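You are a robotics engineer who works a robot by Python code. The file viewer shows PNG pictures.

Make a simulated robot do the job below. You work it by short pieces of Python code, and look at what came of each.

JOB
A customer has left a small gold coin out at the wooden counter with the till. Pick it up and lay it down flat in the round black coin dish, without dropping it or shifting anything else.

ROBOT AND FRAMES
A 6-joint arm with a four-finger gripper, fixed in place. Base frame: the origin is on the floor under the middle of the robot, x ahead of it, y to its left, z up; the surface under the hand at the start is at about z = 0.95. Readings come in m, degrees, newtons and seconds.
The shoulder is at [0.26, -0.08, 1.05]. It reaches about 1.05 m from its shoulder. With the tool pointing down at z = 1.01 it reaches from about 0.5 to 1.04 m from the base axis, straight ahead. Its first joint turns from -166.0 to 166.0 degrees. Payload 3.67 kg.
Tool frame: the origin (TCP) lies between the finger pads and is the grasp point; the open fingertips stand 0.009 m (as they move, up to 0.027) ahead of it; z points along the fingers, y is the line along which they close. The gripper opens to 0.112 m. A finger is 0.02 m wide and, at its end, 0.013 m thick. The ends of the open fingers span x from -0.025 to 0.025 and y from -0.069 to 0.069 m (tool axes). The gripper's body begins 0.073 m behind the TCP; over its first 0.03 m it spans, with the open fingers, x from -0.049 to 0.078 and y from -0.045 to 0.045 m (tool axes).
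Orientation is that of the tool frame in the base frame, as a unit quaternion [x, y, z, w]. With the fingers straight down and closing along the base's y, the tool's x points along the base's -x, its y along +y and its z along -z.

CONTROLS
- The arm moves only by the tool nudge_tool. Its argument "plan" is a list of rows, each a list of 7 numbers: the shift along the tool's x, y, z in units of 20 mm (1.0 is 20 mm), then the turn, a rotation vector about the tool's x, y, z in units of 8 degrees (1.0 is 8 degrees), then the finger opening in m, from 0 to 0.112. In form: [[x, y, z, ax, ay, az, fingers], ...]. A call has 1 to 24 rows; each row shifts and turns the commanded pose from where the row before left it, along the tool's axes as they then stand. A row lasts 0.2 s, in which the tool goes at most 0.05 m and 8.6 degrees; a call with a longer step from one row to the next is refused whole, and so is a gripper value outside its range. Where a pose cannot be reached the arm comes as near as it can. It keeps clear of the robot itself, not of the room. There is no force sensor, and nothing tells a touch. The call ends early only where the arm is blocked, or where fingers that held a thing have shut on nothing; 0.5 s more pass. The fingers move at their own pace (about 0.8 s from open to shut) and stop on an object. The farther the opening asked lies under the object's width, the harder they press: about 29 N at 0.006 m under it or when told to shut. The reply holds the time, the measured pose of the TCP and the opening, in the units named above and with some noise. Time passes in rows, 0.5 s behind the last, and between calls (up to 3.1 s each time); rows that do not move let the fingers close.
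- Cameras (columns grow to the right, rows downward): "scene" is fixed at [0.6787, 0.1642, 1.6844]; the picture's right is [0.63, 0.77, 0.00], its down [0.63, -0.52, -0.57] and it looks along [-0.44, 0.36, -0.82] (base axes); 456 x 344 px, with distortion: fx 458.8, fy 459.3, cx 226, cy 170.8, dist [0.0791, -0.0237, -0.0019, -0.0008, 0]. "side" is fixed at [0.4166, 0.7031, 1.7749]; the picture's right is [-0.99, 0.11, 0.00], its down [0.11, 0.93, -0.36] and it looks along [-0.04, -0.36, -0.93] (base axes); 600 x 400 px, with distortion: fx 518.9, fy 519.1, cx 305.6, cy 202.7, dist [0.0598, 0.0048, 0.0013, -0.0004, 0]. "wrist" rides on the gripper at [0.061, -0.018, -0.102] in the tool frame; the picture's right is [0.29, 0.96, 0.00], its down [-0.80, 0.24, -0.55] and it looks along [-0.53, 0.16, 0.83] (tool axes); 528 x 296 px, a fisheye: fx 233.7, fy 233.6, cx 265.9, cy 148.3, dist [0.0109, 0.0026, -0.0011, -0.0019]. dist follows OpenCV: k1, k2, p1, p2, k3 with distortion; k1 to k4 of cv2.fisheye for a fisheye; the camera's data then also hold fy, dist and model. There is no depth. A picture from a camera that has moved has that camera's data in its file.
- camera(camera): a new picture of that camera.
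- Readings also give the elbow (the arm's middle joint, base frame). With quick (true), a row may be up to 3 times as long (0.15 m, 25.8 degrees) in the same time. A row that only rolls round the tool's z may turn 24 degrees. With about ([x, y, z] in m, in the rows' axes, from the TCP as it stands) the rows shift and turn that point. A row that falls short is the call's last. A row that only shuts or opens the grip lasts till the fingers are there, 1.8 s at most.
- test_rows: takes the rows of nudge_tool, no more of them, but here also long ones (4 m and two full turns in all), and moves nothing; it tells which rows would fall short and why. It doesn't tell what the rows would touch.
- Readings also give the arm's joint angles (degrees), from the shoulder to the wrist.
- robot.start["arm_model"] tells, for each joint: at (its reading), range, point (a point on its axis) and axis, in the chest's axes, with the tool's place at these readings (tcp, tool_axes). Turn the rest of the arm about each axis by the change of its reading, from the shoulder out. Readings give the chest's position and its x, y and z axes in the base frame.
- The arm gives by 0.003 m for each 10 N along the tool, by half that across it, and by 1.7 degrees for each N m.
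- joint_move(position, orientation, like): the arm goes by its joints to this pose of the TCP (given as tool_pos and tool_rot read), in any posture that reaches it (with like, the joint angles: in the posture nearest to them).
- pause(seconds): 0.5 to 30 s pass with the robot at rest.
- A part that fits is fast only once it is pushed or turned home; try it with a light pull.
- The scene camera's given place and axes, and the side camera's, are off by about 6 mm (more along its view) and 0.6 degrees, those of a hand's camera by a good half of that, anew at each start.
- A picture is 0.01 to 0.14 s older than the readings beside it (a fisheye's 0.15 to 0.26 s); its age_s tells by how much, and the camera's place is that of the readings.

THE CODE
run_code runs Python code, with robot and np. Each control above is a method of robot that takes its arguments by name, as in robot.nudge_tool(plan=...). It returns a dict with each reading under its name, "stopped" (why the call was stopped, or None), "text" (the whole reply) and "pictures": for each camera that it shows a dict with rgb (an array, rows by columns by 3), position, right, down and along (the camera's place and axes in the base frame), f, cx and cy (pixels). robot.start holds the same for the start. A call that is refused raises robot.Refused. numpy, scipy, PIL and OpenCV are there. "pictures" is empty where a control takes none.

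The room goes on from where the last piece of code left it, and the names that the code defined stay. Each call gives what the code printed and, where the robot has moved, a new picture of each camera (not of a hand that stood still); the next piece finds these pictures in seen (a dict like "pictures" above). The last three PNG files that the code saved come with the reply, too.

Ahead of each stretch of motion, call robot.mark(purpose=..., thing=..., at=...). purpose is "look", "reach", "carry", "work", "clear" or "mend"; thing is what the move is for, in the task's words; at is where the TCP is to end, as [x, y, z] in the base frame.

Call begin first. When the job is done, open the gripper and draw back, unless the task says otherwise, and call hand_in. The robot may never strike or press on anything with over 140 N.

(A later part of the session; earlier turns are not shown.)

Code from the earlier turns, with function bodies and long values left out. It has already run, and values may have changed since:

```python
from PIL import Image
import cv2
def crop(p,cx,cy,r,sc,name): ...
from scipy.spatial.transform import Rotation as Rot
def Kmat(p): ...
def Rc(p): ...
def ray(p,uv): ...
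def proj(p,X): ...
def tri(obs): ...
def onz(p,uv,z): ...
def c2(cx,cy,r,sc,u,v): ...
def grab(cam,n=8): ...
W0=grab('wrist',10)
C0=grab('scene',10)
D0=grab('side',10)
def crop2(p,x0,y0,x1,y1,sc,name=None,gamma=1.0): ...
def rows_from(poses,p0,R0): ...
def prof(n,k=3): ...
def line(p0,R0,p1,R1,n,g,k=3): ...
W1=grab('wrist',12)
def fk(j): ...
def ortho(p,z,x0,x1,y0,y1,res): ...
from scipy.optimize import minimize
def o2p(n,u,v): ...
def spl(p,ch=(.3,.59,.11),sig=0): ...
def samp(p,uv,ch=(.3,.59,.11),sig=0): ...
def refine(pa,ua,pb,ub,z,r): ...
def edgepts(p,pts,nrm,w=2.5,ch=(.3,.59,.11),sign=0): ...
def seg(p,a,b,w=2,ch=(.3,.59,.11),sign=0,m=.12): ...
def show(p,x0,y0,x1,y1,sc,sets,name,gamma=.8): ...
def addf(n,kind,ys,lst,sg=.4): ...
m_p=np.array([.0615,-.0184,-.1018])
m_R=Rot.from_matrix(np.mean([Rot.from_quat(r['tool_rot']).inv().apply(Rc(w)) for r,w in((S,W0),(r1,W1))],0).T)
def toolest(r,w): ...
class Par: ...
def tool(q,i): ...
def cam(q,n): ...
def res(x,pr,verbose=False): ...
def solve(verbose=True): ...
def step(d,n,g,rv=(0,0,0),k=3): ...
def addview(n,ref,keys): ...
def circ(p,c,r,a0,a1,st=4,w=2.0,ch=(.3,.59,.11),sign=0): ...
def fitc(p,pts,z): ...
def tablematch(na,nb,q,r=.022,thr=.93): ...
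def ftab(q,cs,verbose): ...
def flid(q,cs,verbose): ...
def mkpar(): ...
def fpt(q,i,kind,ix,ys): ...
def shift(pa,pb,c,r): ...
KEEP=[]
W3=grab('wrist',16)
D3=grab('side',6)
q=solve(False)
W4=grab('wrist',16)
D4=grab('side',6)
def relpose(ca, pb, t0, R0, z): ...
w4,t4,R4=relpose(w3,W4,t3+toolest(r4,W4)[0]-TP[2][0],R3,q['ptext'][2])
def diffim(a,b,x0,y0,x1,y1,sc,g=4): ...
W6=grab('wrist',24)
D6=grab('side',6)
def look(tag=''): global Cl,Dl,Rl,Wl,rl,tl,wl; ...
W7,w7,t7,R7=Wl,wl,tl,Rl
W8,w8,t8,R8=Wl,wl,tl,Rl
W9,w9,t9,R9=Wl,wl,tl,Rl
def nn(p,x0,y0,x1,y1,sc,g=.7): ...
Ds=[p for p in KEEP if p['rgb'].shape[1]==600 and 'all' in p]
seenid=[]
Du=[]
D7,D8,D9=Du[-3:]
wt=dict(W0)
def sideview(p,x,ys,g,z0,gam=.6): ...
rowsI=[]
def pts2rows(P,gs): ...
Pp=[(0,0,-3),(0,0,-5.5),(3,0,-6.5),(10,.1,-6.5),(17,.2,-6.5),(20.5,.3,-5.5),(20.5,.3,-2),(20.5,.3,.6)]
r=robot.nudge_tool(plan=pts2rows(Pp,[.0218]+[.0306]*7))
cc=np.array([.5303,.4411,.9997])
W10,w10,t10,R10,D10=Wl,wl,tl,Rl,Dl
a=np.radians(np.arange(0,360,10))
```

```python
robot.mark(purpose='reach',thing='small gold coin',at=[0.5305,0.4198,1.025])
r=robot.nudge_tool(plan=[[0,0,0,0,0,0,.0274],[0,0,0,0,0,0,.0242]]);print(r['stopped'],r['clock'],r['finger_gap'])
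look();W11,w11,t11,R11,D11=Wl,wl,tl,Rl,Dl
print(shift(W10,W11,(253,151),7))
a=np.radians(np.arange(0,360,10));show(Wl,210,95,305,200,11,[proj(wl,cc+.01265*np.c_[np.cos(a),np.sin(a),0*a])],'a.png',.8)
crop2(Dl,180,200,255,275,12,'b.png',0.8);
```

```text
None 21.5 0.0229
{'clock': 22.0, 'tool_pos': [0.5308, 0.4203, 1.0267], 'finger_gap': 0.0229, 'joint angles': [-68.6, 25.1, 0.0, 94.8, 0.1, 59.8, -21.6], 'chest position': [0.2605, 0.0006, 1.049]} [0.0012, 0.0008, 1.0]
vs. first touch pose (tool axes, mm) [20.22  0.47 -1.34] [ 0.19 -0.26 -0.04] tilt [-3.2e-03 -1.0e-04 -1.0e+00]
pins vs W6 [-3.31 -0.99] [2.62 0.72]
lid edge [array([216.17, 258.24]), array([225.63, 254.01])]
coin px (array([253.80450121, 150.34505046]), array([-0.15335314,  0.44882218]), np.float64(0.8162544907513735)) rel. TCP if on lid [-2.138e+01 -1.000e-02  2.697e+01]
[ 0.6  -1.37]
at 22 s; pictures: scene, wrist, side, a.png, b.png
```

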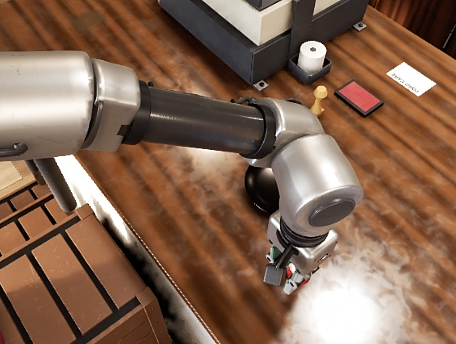

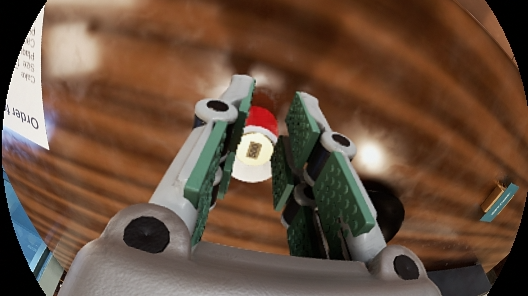

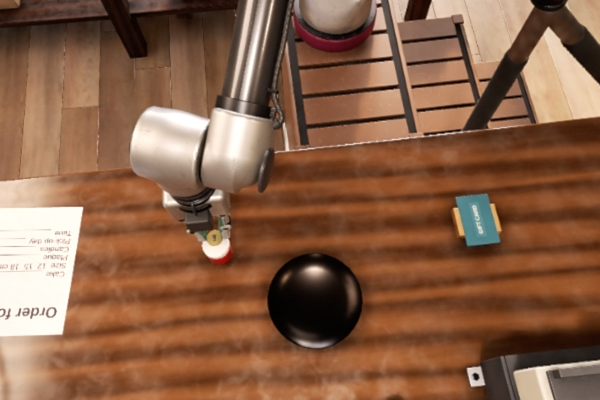

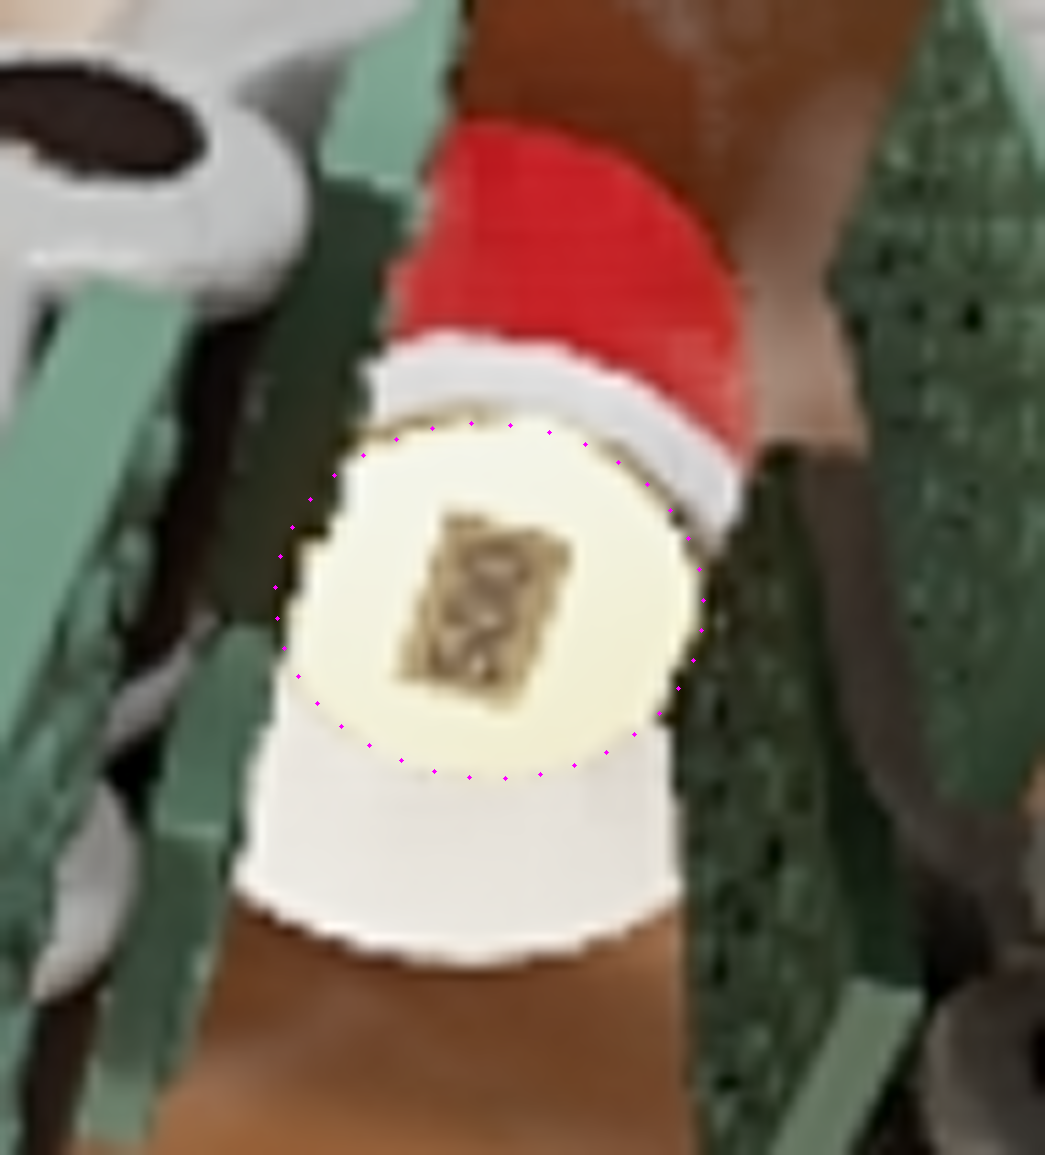

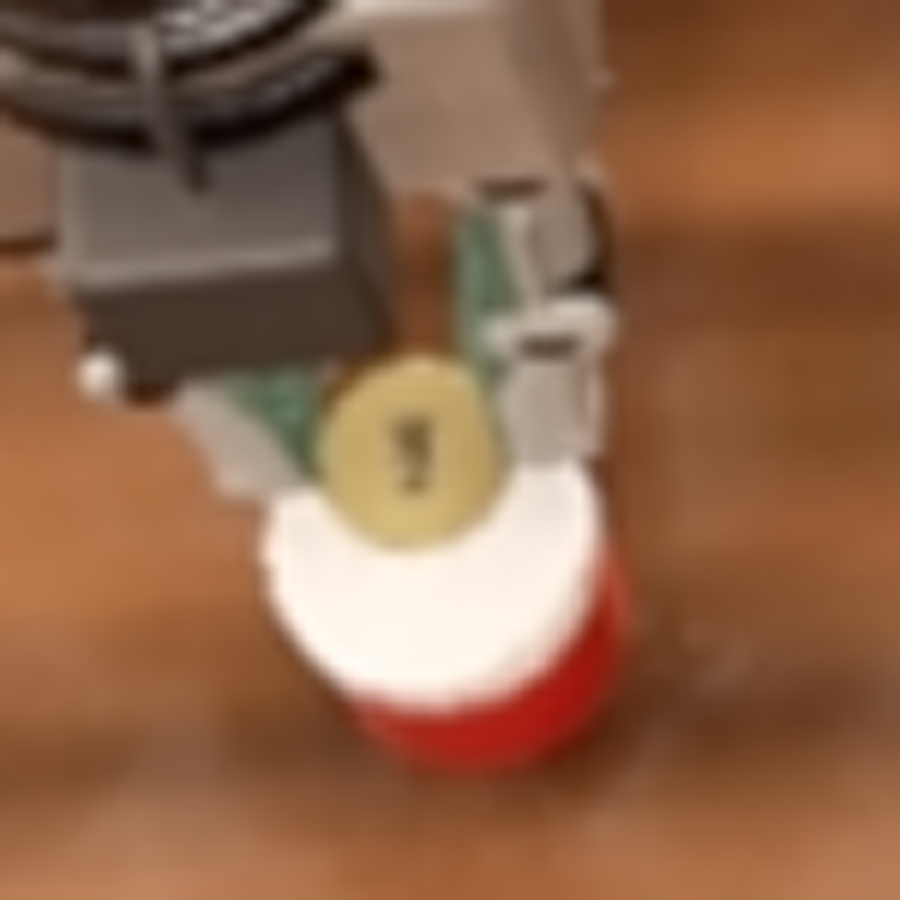

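```python
def onx(uv,x):
    d=ray(wt,uv);return (wt['position']+d*(x-wt['position'][0])/d[0])
def trackx(pa,pb,X,dy,r,ch=(.3,.59,.11),rz=None):
    G=np.array([(0,a,b) for a in np.linspace(-r,r,25) for b in np.linspace(-(rz or r),rz or r,25)])+X
    A=samp(pa,proj(wt,G),ch,.6);A=(A-A.mean())/A.std()
    def f(d):
        B=samp(pb,proj(wt,G+[0,dy+d[0]/1000,d[1]/1000]),ch,.6);return -np.mean(A*(B-B.mean())/B.std())
    s=minimize(f,[0,0],method='Nelder-Mead',options=dict(initial_simplex=[[0,0],[.3,0],[0,.3]],xatol=.003));return (round(dy*1000+s.x[0],2),round(s.x[1],2),round(-s.fun,2))
for n,p,g in (('1',W1,34.5),('4',W4,30.3),('10',W10,30.2),('8',W8,28.3),('11',W11,23.1),('9',W9,21.25),('6',W6,20.6),('7',W7,20.3)):
    dy=(g-30.3)/2000
    print(n,g,'pins',[tuple(map(float,trackx(W3,p,fpt(q,2,'mid',1,s),s*dy,.0075))) for s in(-1,1)],'padtop near/far',[tuple(map(float,trackx(W3,p,fpt(q,2,'top',i,1)+[0,.003,0],dy,.004))) for i in(0,2)],
      'tips',[tuple(map(float,trackx(W3,p,fpt(q,2,'tip',0,s)+[0,s*.007,0],s*dy,.005,ch=(0,0,1),rz=.008))) for s in(-1,1)])
```

```text
1 34.5 pins [(-2.05, 0.0, 0.98), (1.08, -0.28, 0.58)] padtop near/far [(2.02, 0.13, 0.99), (1.8, -0.26, 0.97)] tips [(-2.07, 0.21, 0.71), (2.17, 0.01, 0.97)]
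4 30.3 pins [(-0.02, 0.02, 0.99), (0.03, 0.0, 1.0)] padtop near/far [(0.01, 0.01, 1.0), (0.01, -0.01, 1.0)] tips [(0.15, 0.07, 0.97), (0.3, 0.11, 0.97)]
10 30.2 pins [(-0.11, 0.02, 0.99), (0.06, 0.02, 1.0)] padtop near/far [(0.07, 0.02, 1.0), (0.01, -0.13, 0.99)] tips [(-0.12, -0.04, 0.94), (0.28, 0.14, 0.98)]
8 28.3 pins [(0.97, 0.02, 0.99), (-0.94, 0.02, 0.99)] padtop near/far [(-0.95, -0.12, 0.99), (-0.9, -0.03, 0.95)] tips [(1.09, 0.02, 0.97), (-0.63, 0.04, 0.96)]
11 23.1 pins [(3.57, -0.09, 0.96), (-3.62, -0.15, 0.97)] padtop near/far [(-3.58, -0.05, 0.99), (-3.58, -0.13, 0.96)] tips [(3.18, -0.07, 0.9), (-3.45, 0.03, 0.98)]
9 21.25 pins [(4.4, -0.16, 0.97), (-4.46, -0.13, 0.96)] padtop near/far [(-4.5, -0.12, 0.98), (-4.35, -0.08, 0.99)] tips [(4.48, -0.04, 0.97), (-4.22, 0.03, 0.93)]
6 20.6 pins [(4.75, -0.18, 0.96), (-4.84, -0.23, 0.95)] padtop near/far [(-4.81, -0.15, 0.99), (-4.68, -0.01, 0.98)] tips [(4.79, -0.14, 0.98), (-4.64, -0.13, 0.92)]
7 20.3 pins [(4.9, -0.17, 0.96), (-5.05, -0.23, 0.94)] padtop near/far [(-5.05, -0.26, 0.98), (-4.72, 0.07, 0.95)] tips [(4.95, -0.01, 0.98), (-4.71, -0.07, 0.94)]
at 22 s; pictures: none, as the robot has not moved
```

```python
robot.mark(purpose='mend',thing='small gold coin',at=[0.5305,0.4198,1.025])
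r=robot.nudge_tool(plan=pts2rows([(0,0,-3),(0,0,-3.8),(0,0,-3.8),(0,0,-1.7),(0,0,.3)],[.0242]+[.0288]*4));print(r['stopped'],r['clock'])
cc=np.array([.5303,.4413,.9997])
def look2():
    look()
    g=rl['finger_gap']*1000;dy=(g-30.3)/2000;a=[trackx(W3,Wl,fpt(q,2,'mid',1,s),s*dy,.0075)[0] for s in(-1,1)];print('gap seen',round(30.35+a[1]-a[0],2),'coin vs W10',shift(W10,Wl,(253,151),7))
    a=np.radians(np.arange(0,360,10));show(Wl,210,95,305,200,11,[proj(wl,cc+.01265*np.c_[np.cos(a),np.sin(a),0*a])],'a.png',.8)
look2();W12,w12,t12,R12,D12=Wl,wl,tl,Rl,Dl
```

```text
None 23.5
{'clock': 24.1, 'tool_pos': [0.531, 0.4198, 1.024], 'finger_gap': 0.0289, 'joint angles': [-68.8, 25.2, 0.0, 94.9, -0.4, 59.7, -21.2], 'chest position': [0.2605, 0.0007, 1.049]} [0.0012, 0.0009, 1.0]
vs. first touch pose (tool axes, mm) [19.75  0.39  0.12] [ 0.48 -0.02 -0.04] tilt [ 9.0e-04 -5.3e-03 -1.0e+00]
pins vs W6 [-11.54  -3.21] [8.72 2.36]
lid edge [array([216.2 , 258.58]), array([225.82, 254.23])]
coin px (array([253.64442068, 152.33208833]), array([-0.5989585 ,  1.21567191]), np.float64(0.8030660707596088)) rel. TCP if on lid [-21.87   0.09  25.43]
gap seen 29.24 coin vs W10 [0.36 0.66]
at 24 s; pictures: scene, wrist, side, a.png
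```

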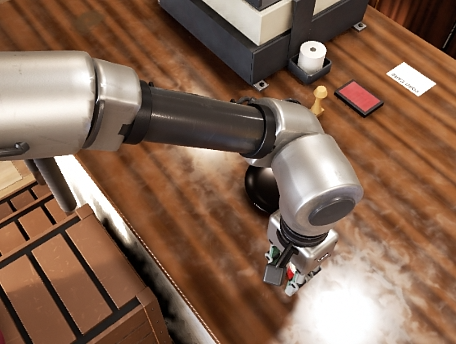

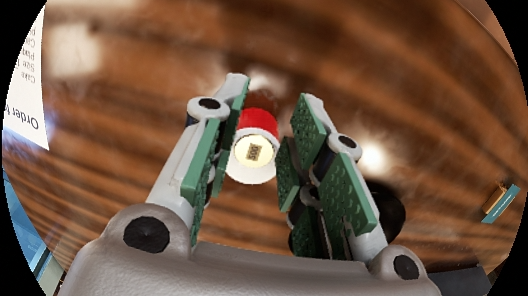

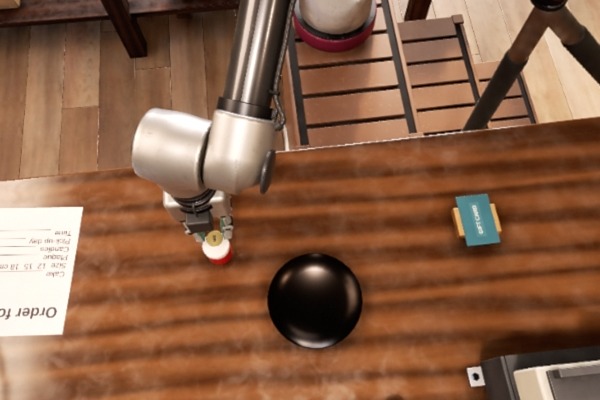

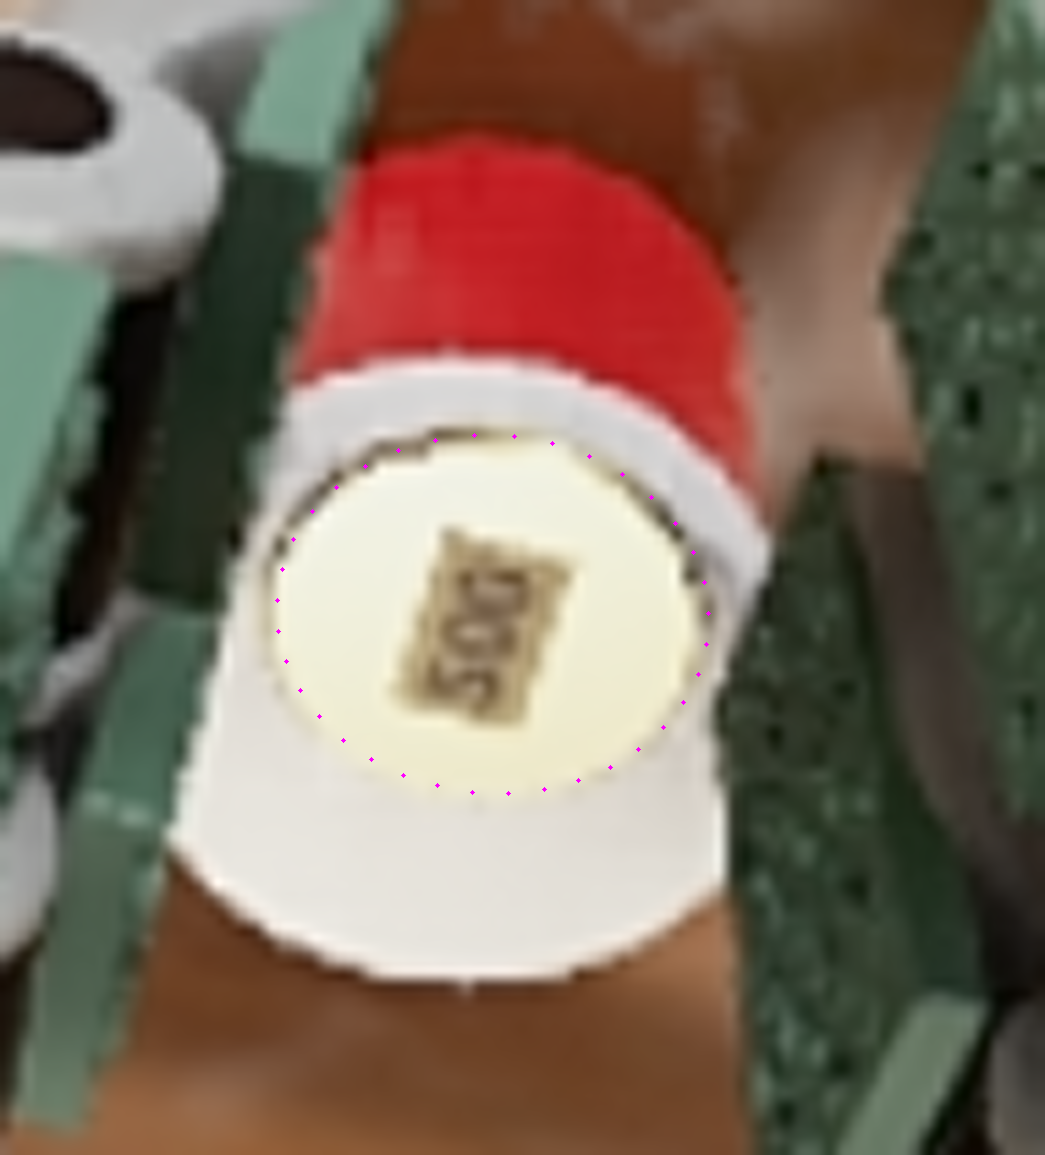

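```python
robot.mark(purpose='reach',thing='small gold coin',at=[0.5305,0.4198,1.025])
r=robot.nudge_tool(plan=[[0,0,0,0,0,0,.0244]]);print(r['stopped'],r['clock'],r['finger_gap'])
We=grab('wrist',8);KEEP.append(We);_,te,Re=relpose(w4,We,t12,R12,q['ptext'][2]);print('early',(R4.inv().apply(te-t4)*1000).round(2))
look2();W13,w13,t13,R13,D13=Wl,wl,tl,Rl,Dl
print(shift(We,W13,(216,106),7),shift(We,W13,(342,140),7))
```

```text
None 24.9 0.0219
early [20.34  0.82 -1.56]
{'clock': 25.5, 'tool_pos': [0.5309, 0.4194, 1.0255], 'finger_gap': 0.0219, 'joint angles': [-68.6, 25.2, 0.0, 94.6, -0.1, 60.0, -21.6], 'chest position': [0.2603, 0.0006, 1.0491]} [0.0011, 0.0007, 1.0]
vs. first touch pose (tool axes, mm) [20.22  0.24 -1.53] [ 0.32 -0.05 -0.12] tilt [ 4.0e-04 -2.4e-03 -1.0e+00]
pins vs W6 [-1.84 -0.59] [1.2  0.21]
lid edge [array([216.14, 258.29]), array([224.56, 253.02])]
coin px (array([250.71870806, 150.65885647]), array([-3.51841528,  0.40308692]), np.float64(0.8013656129676916)) rel. TCP if on lid [-22.28  -1.85  27.1 ]
gap seen 22.01 coin vs W10 [-2.57 -1.03]
[0.03 0.01] [-0.    0.02]
at 26 s; pictures: scene, wrist, side, a.png
```

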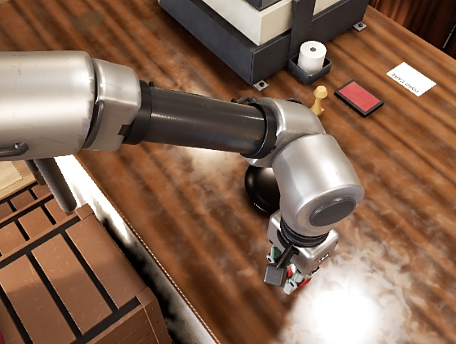

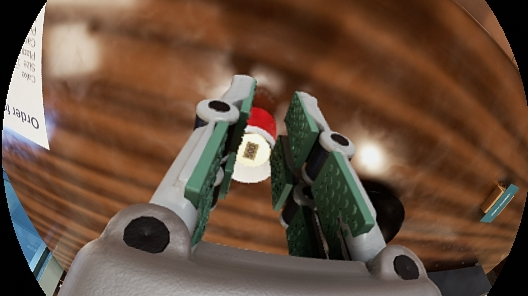

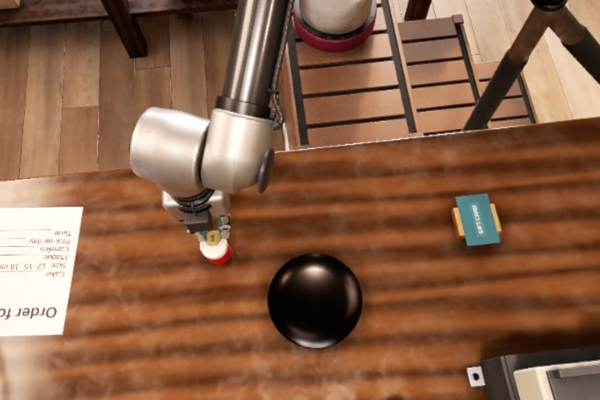

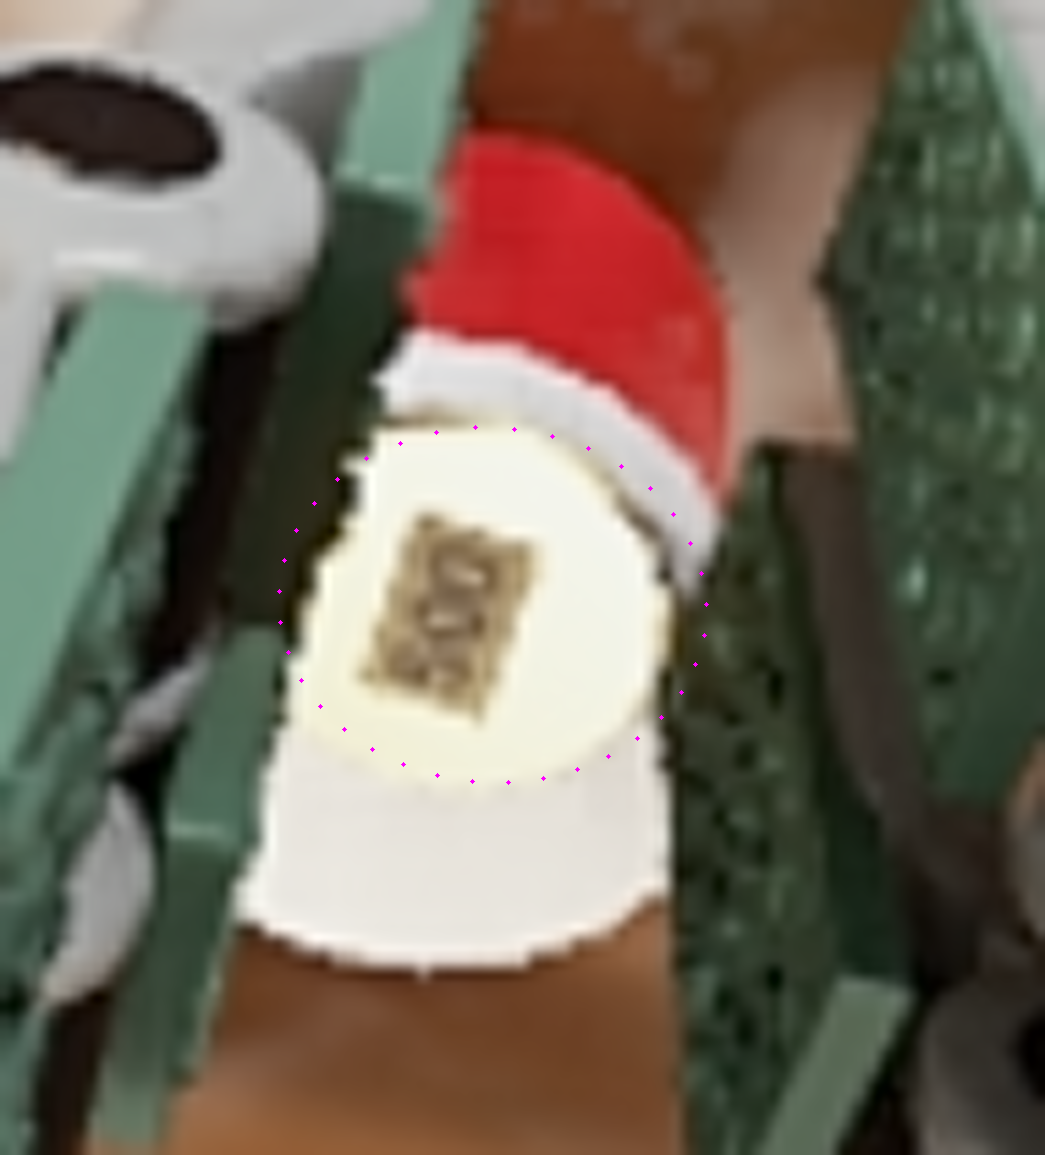

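```python
robot.mark(purpose='mend',thing='small gold coin',at=[0.5322,0.4218,1.026])
r=robot.nudge_tool(plan=pts2rows([(0,0,-3.5),(0,0,-5),(-1,-.8,-5),(-1.8,-1.6,-5),(-1.8,-1.6,-3.4),(-1.8,-1.6,-1.75)],[.022,.022]+[.030]*4));print(r['stopped'],r['clock'])
cc=np.array([.5324,.4423,.9997])
look2();W14,w14,t14,R14,D14=Wl,wl,tl,Rl,Dl
```

```text
None 27.0
{'clock': 27.5, 'tool_pos': [0.5326, 0.4214, 1.0256], 'finger_gap': 0.0298, 'joint angles': [-68.5, 25.5, 0.0, 94.3, 0.0, 60.2, -21.7], 'chest position': [0.2606, 0.0008, 1.049]} [0.0013, 0.001, 1.0]
vs. first touch pose (tool axes, mm) [18.93 -1.27 -0.83] [ 0.15  0.06 -0.13] tilt [ 2.3e-03  6.0e-04 -1.0e+00]
pins vs W6 [-12.54  -3.39] [9.48 2.62]
lid edge [array([216.18, 258.64]), array([225.35, 253.8 ])]
coin px (array([255.7973077 , 151.09916412]), array([2.51065625, 0.74482824]), np.float64(0.8077862786357735)) rel. TCP if on lid [-21.15   1.3   26.35]
gap seen 30.06 coin vs W10 [ 2.48 -0.54]
at 27 s; pictures: scene, wrist, side, a.png
```

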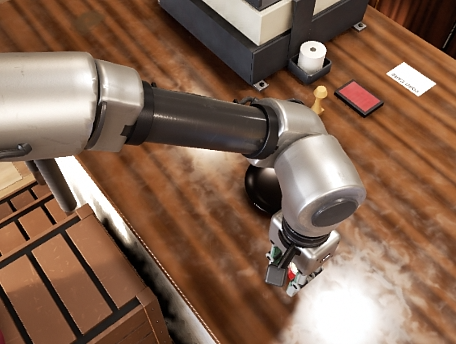

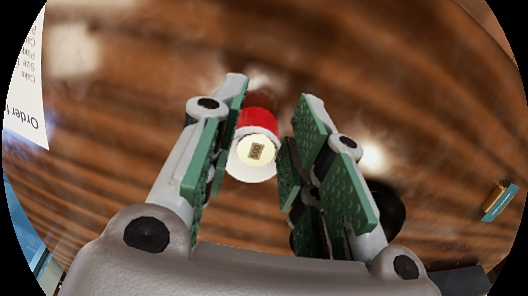

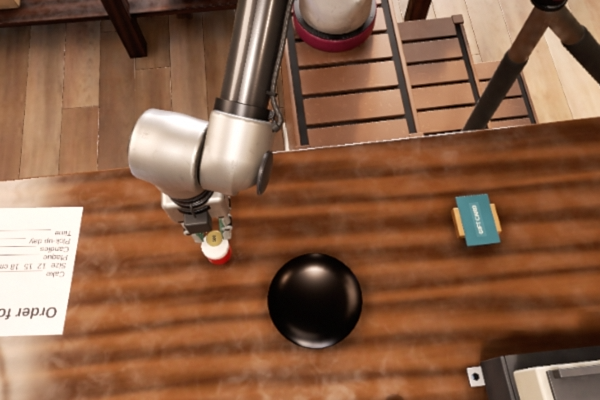

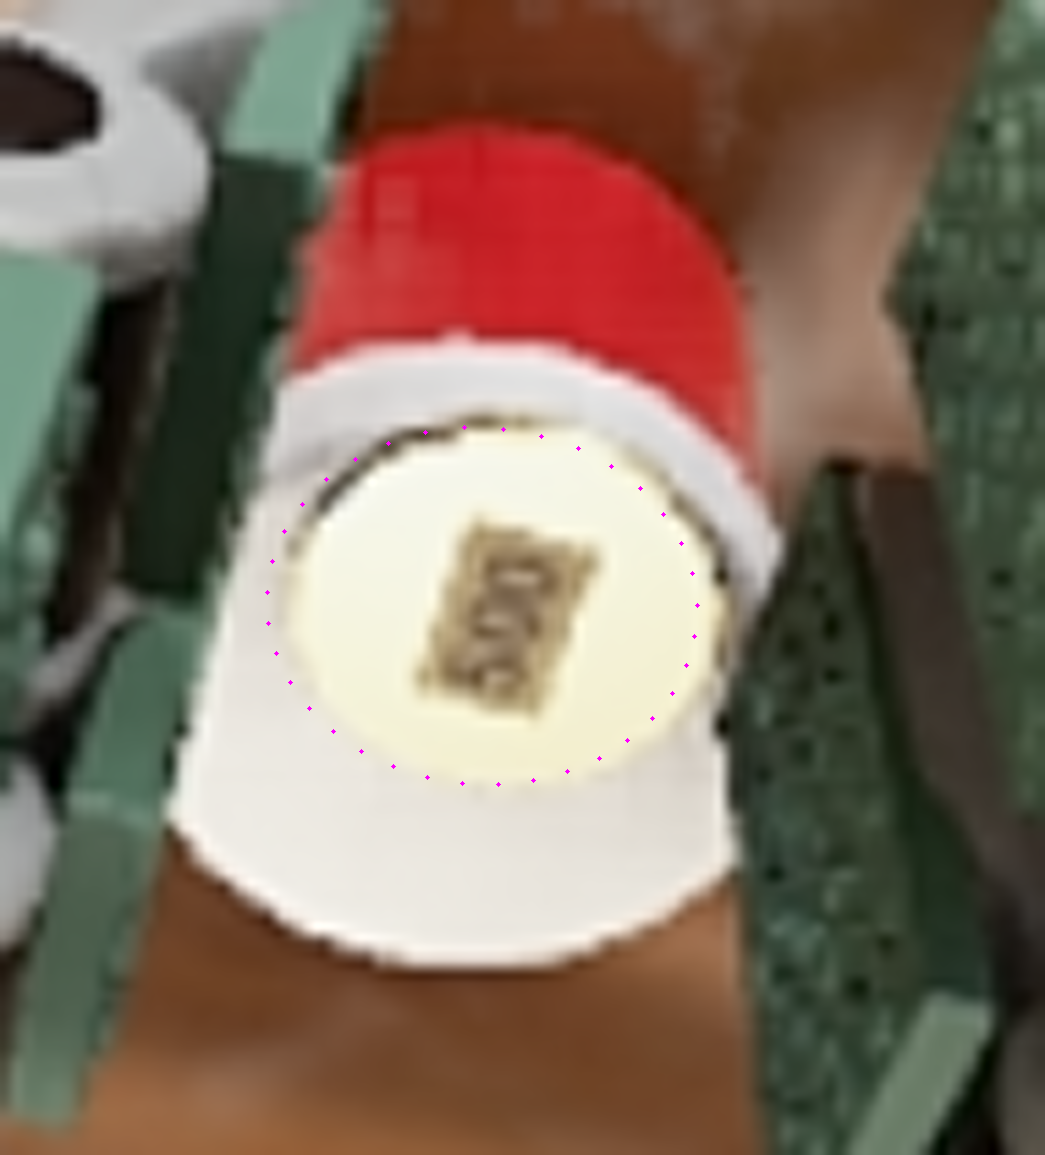

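```python
robot.mark(purpose='reach',thing='small gold coin',at=[0.531,0.4218,1.026])
r=robot.nudge_tool(plan=pts2rows([(-.4,1.2,.15)],[.030]));print(r['stopped'],r['clock'])
cc=onz(w14,np.array([255.8,151.1]),.9997)
look2();W15,w15,t15,R15,D15=Wl,wl,tl,Rl,Dl
zz=R4.inv().apply(tl-t4)[2]*1000
if -.95<zz<-.52:
    r=robot.nudge_tool(plan=[[0,0,0,0,0,0,.0244]]);print(r['stopped'],r['clock'],r['finger_gap'])
    look2();W16,w16,t16,R16,D16=Wl,wl,tl,Rl,Dl
```

```text
None 27.9
{'clock': 28.4, 'tool_pos': [0.5305, 0.4225, 1.0246], 'finger_gap': 0.0298, 'joint angles': [-68.7, 25.6, 0.0, 94.2, 0.0, 60.2, -21.5], 'chest position': [0.2606, 0.0008, 1.049]} [0.0013, 0.001, 1.0]
vs. first touch pose (tool axes, mm) [17.48 -0.08 -0.13] [ 0.16  0.05 -0.12] tilt [ 2.1e-03  4.0e-04 -1.0e+00]
pins vs W6 [-12.54  -3.38] [9.5  2.63]
lid edge [array([216.18, 258.65]), array([225.34, 253.79])]
coin px (array([254.75923733, 149.33664283]), array([ 0.16292251, -0.1304329 ]), np.float64(0.7771600526043736)) rel. TCP if on lid [-19.56   0.19  25.65]
gap seen 30.07 coin vs W10 [ 1.42 -2.32]
at 28 s; pictures: scene, wrist, side, a.png
```

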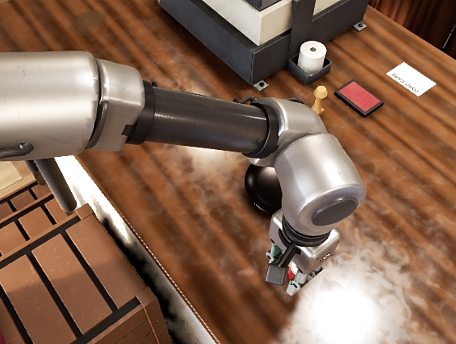

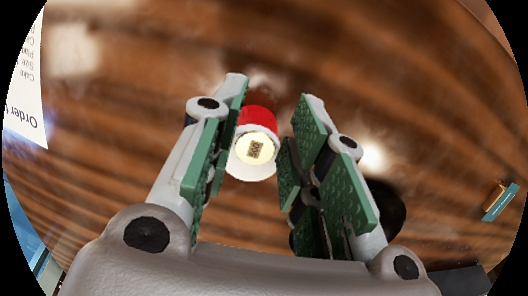

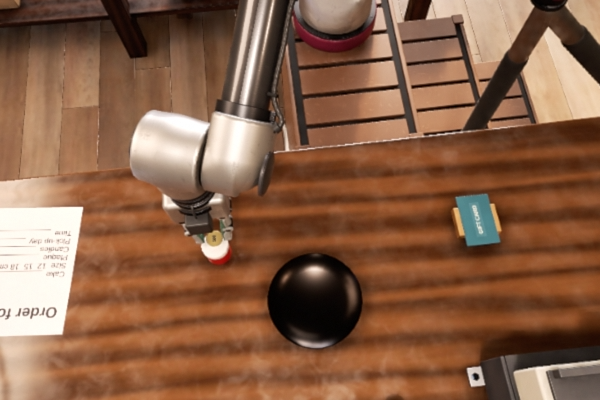

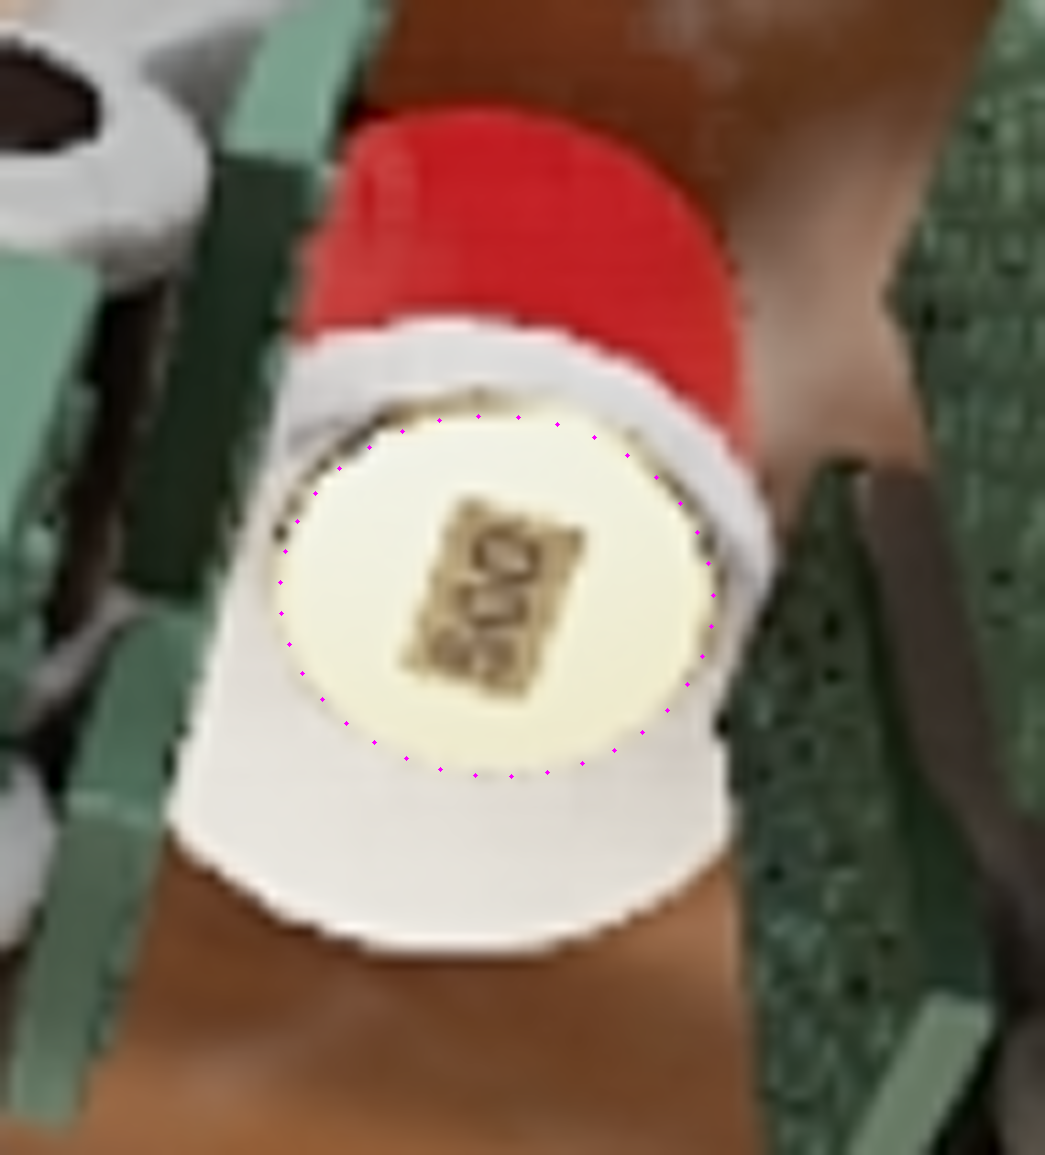

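```python
r=robot.nudge_tool(plan=pts2rows([(0,0,-.45)],[.030]));print(r['stopped'],r['clock'])
look2();W15b,w15b,t15b,R15b,D15b=Wl,wl,tl,Rl,Dl
zz=R4.inv().apply(tl-t4)[2]*1000
if -.95<zz<-.45:
    r=robot.nudge_tool(plan=[[0,0,0,0,0,0,.0244]]);print(r['stopped'],r['clock'],r['finger_gap'])
    look2();W16,w16,t16,R16,D16=Wl,wl,tl,Rl,Dl
```

```text
None 28.8
{'clock': 29.3, 'tool_pos': [0.5307, 0.4222, 1.0235], 'finger_gap': 0.0298, 'joint angles': [-68.7, 25.5, 0.0, 94.3, 0.0, 60.2, -21.5], 'chest position': [0.2606, 0.0008, 1.049]} [0.0013, 0.001, 1.0]
vs. first touch pose (tool axes, mm) [17.99  0.14 -0.41] [ 0.15  0.05 -0.13] tilt [ 2.1e-03  5.0e-04 -1.0e+00]
pins vs W6 [-12.54  -3.38] [9.49 2.62]
lid edge [array([216.18, 258.65]), array([225.35, 253.8 ])]
coin px (array([254.04911897, 149.80814024]), array([-0.01220377,  0.02665928]), np.float64(0.8045822907924195)) rel. TCP if on lid [-20.23  -0.11  25.93]
gap seen 30.07 coin vs W10 [ 0.81 -1.91]
at 29 s; pictures: scene, wrist, side, a.png
```

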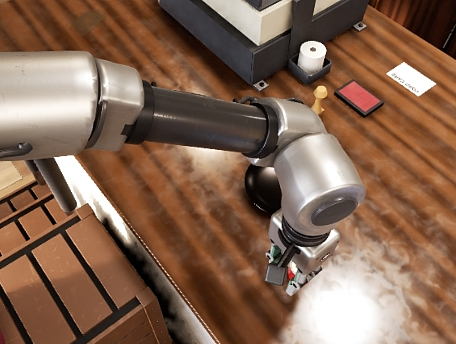

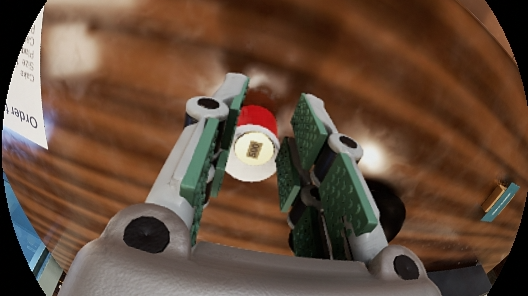

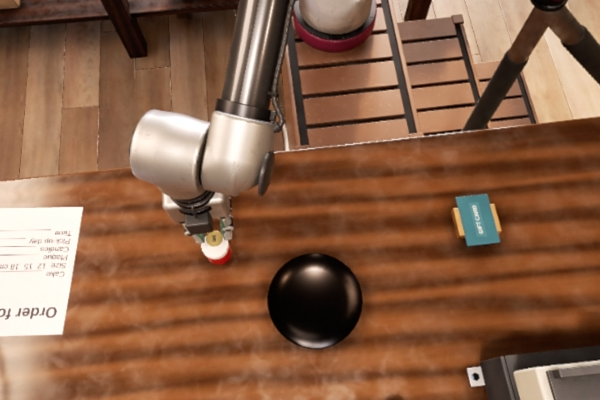

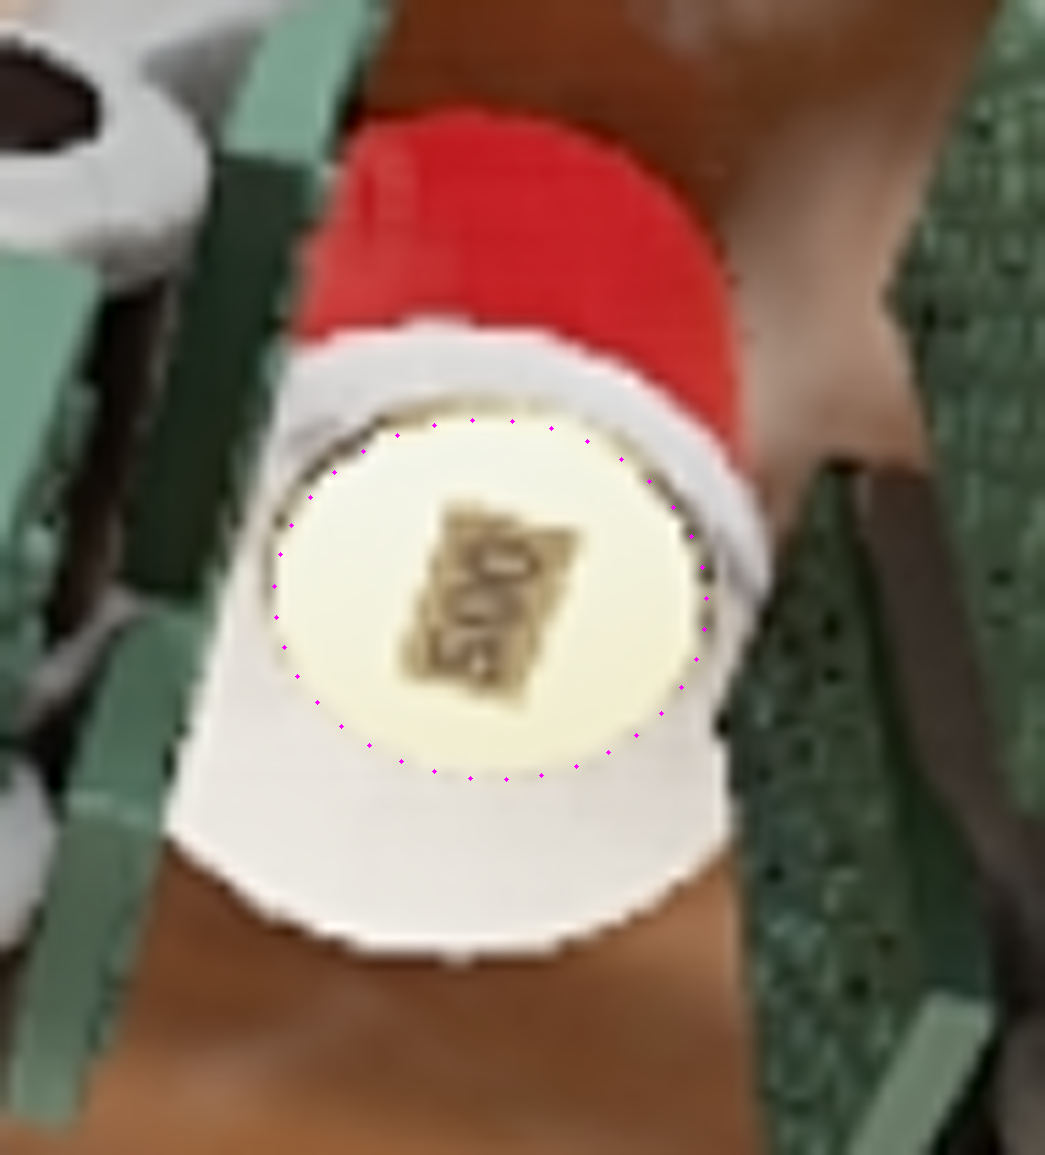

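```python
r=robot.nudge_tool(plan=pts2rows([(0,0,-.3),(0,0,-.3)],[.030,.0244]));print(r['stopped'],r['clock'],r['finger_gap'])
look2();W16,w16,t16,R16,D16=Wl,wl,tl,Rl,Dl
```

```text
None 30.2 0.024
{'clock': 30.7, 'tool_pos': [0.5323, 0.4219, 1.0255], 'finger_gap': 0.024, 'joint angles': [-68.6, 25.5, 0.0, 94.2, 0.1, 60.4, -21.7], 'chest position': [0.2605, 0.0008, 1.049]} [0.0012, 0.0009, 1.0]
vs. first touch pose (tool axes, mm) [18.31  0.11 -1.65] [ 0.08  0.05 -0.14] tilt [ 0.0022  0.0018 -1.    ]
pins vs W6 [-4.46 -1.25] [3.5  0.91]
lid edge [array([216.17, 258.69]), array([225.26, 253.73])]
coin px (array([254.69810611, 149.08069592]), array([ 0.7031119 , -0.01652109]), np.float64(0.828199647673847)) rel. TCP if on lid [-20.38   0.32  27.17]
gap seen 24.07 coin vs W10 [ 1.4  -2.55]
at 31 s; pictures: scene, wrist, side, a.png
```

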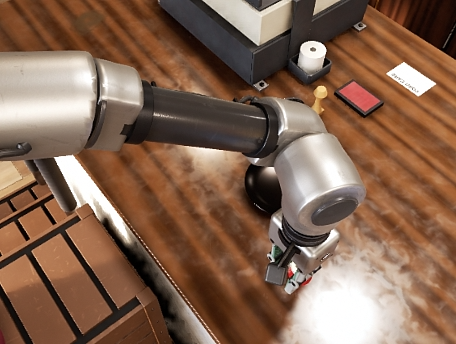

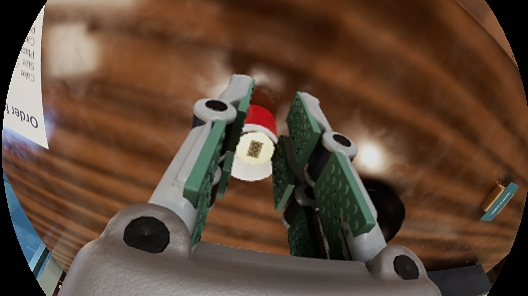

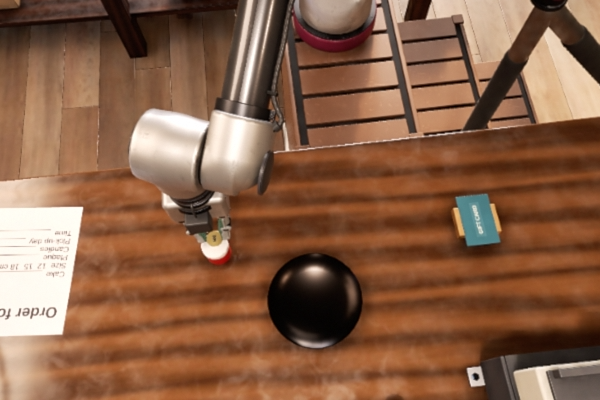

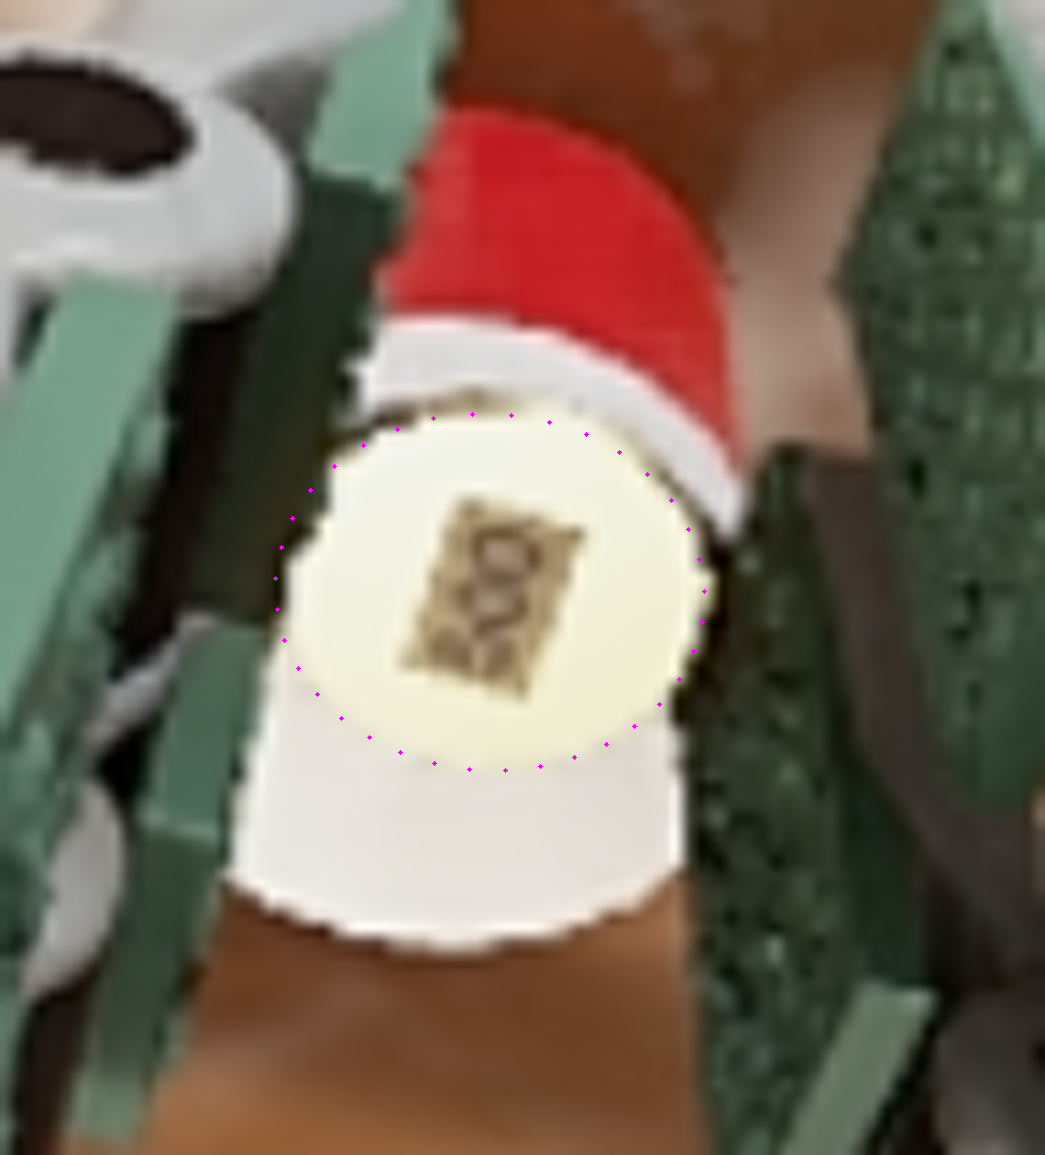

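```python
robot.mark(purpose='mend',thing='small gold coin',at=[0.531,0.4218,1.025])
r=robot.nudge_tool(plan=step([0,0,.0038],3,.0244,k=1));print(r['stopped'],r['clock'],r['finger_gap'])
look2();W17,w17,t17,R17,D17=Wl,wl,tl,Rl,Dl
crop2(Dl,180,200,255,275,12,'b.png',0.8);
```

```text
None 31.5 0.024
{'clock': 32.0, 'tool_pos': [0.5305, 0.4209, 1.0251], 'finger_gap': 0.024, 'joint angles': [-68.6, 25.3, 0.0, 94.7, 0.1, 59.6, -21.3], 'chest position': [0.2603, 0.0005, 1.0491]} [0.001, 0.0007, 1.0]
vs. first touch pose (tool axes, mm) [18.71 -0.1  -0.97] [ 0.22 -0.36  0.12] tilt [-5.e-03 -7.e-04 -1.e+00]
pins vs W6 [-4.58 -1.35] [3.65 0.94]
lid edge [array([216.17, 258.63]), array([225.21, 253.66])]
coin px (array([254.80846703, 149.47109106]), array([ 0.37900963, -0.47376156]), np.float64(0.8141372031235824)) rel. TCP if on lid [-20.3    0.39  26.64]
gap seen 24.23 coin vs W10 [ 1.57 -2.27]
at 32 s; pictures: scene, wrist, side, a.png, b.png
```

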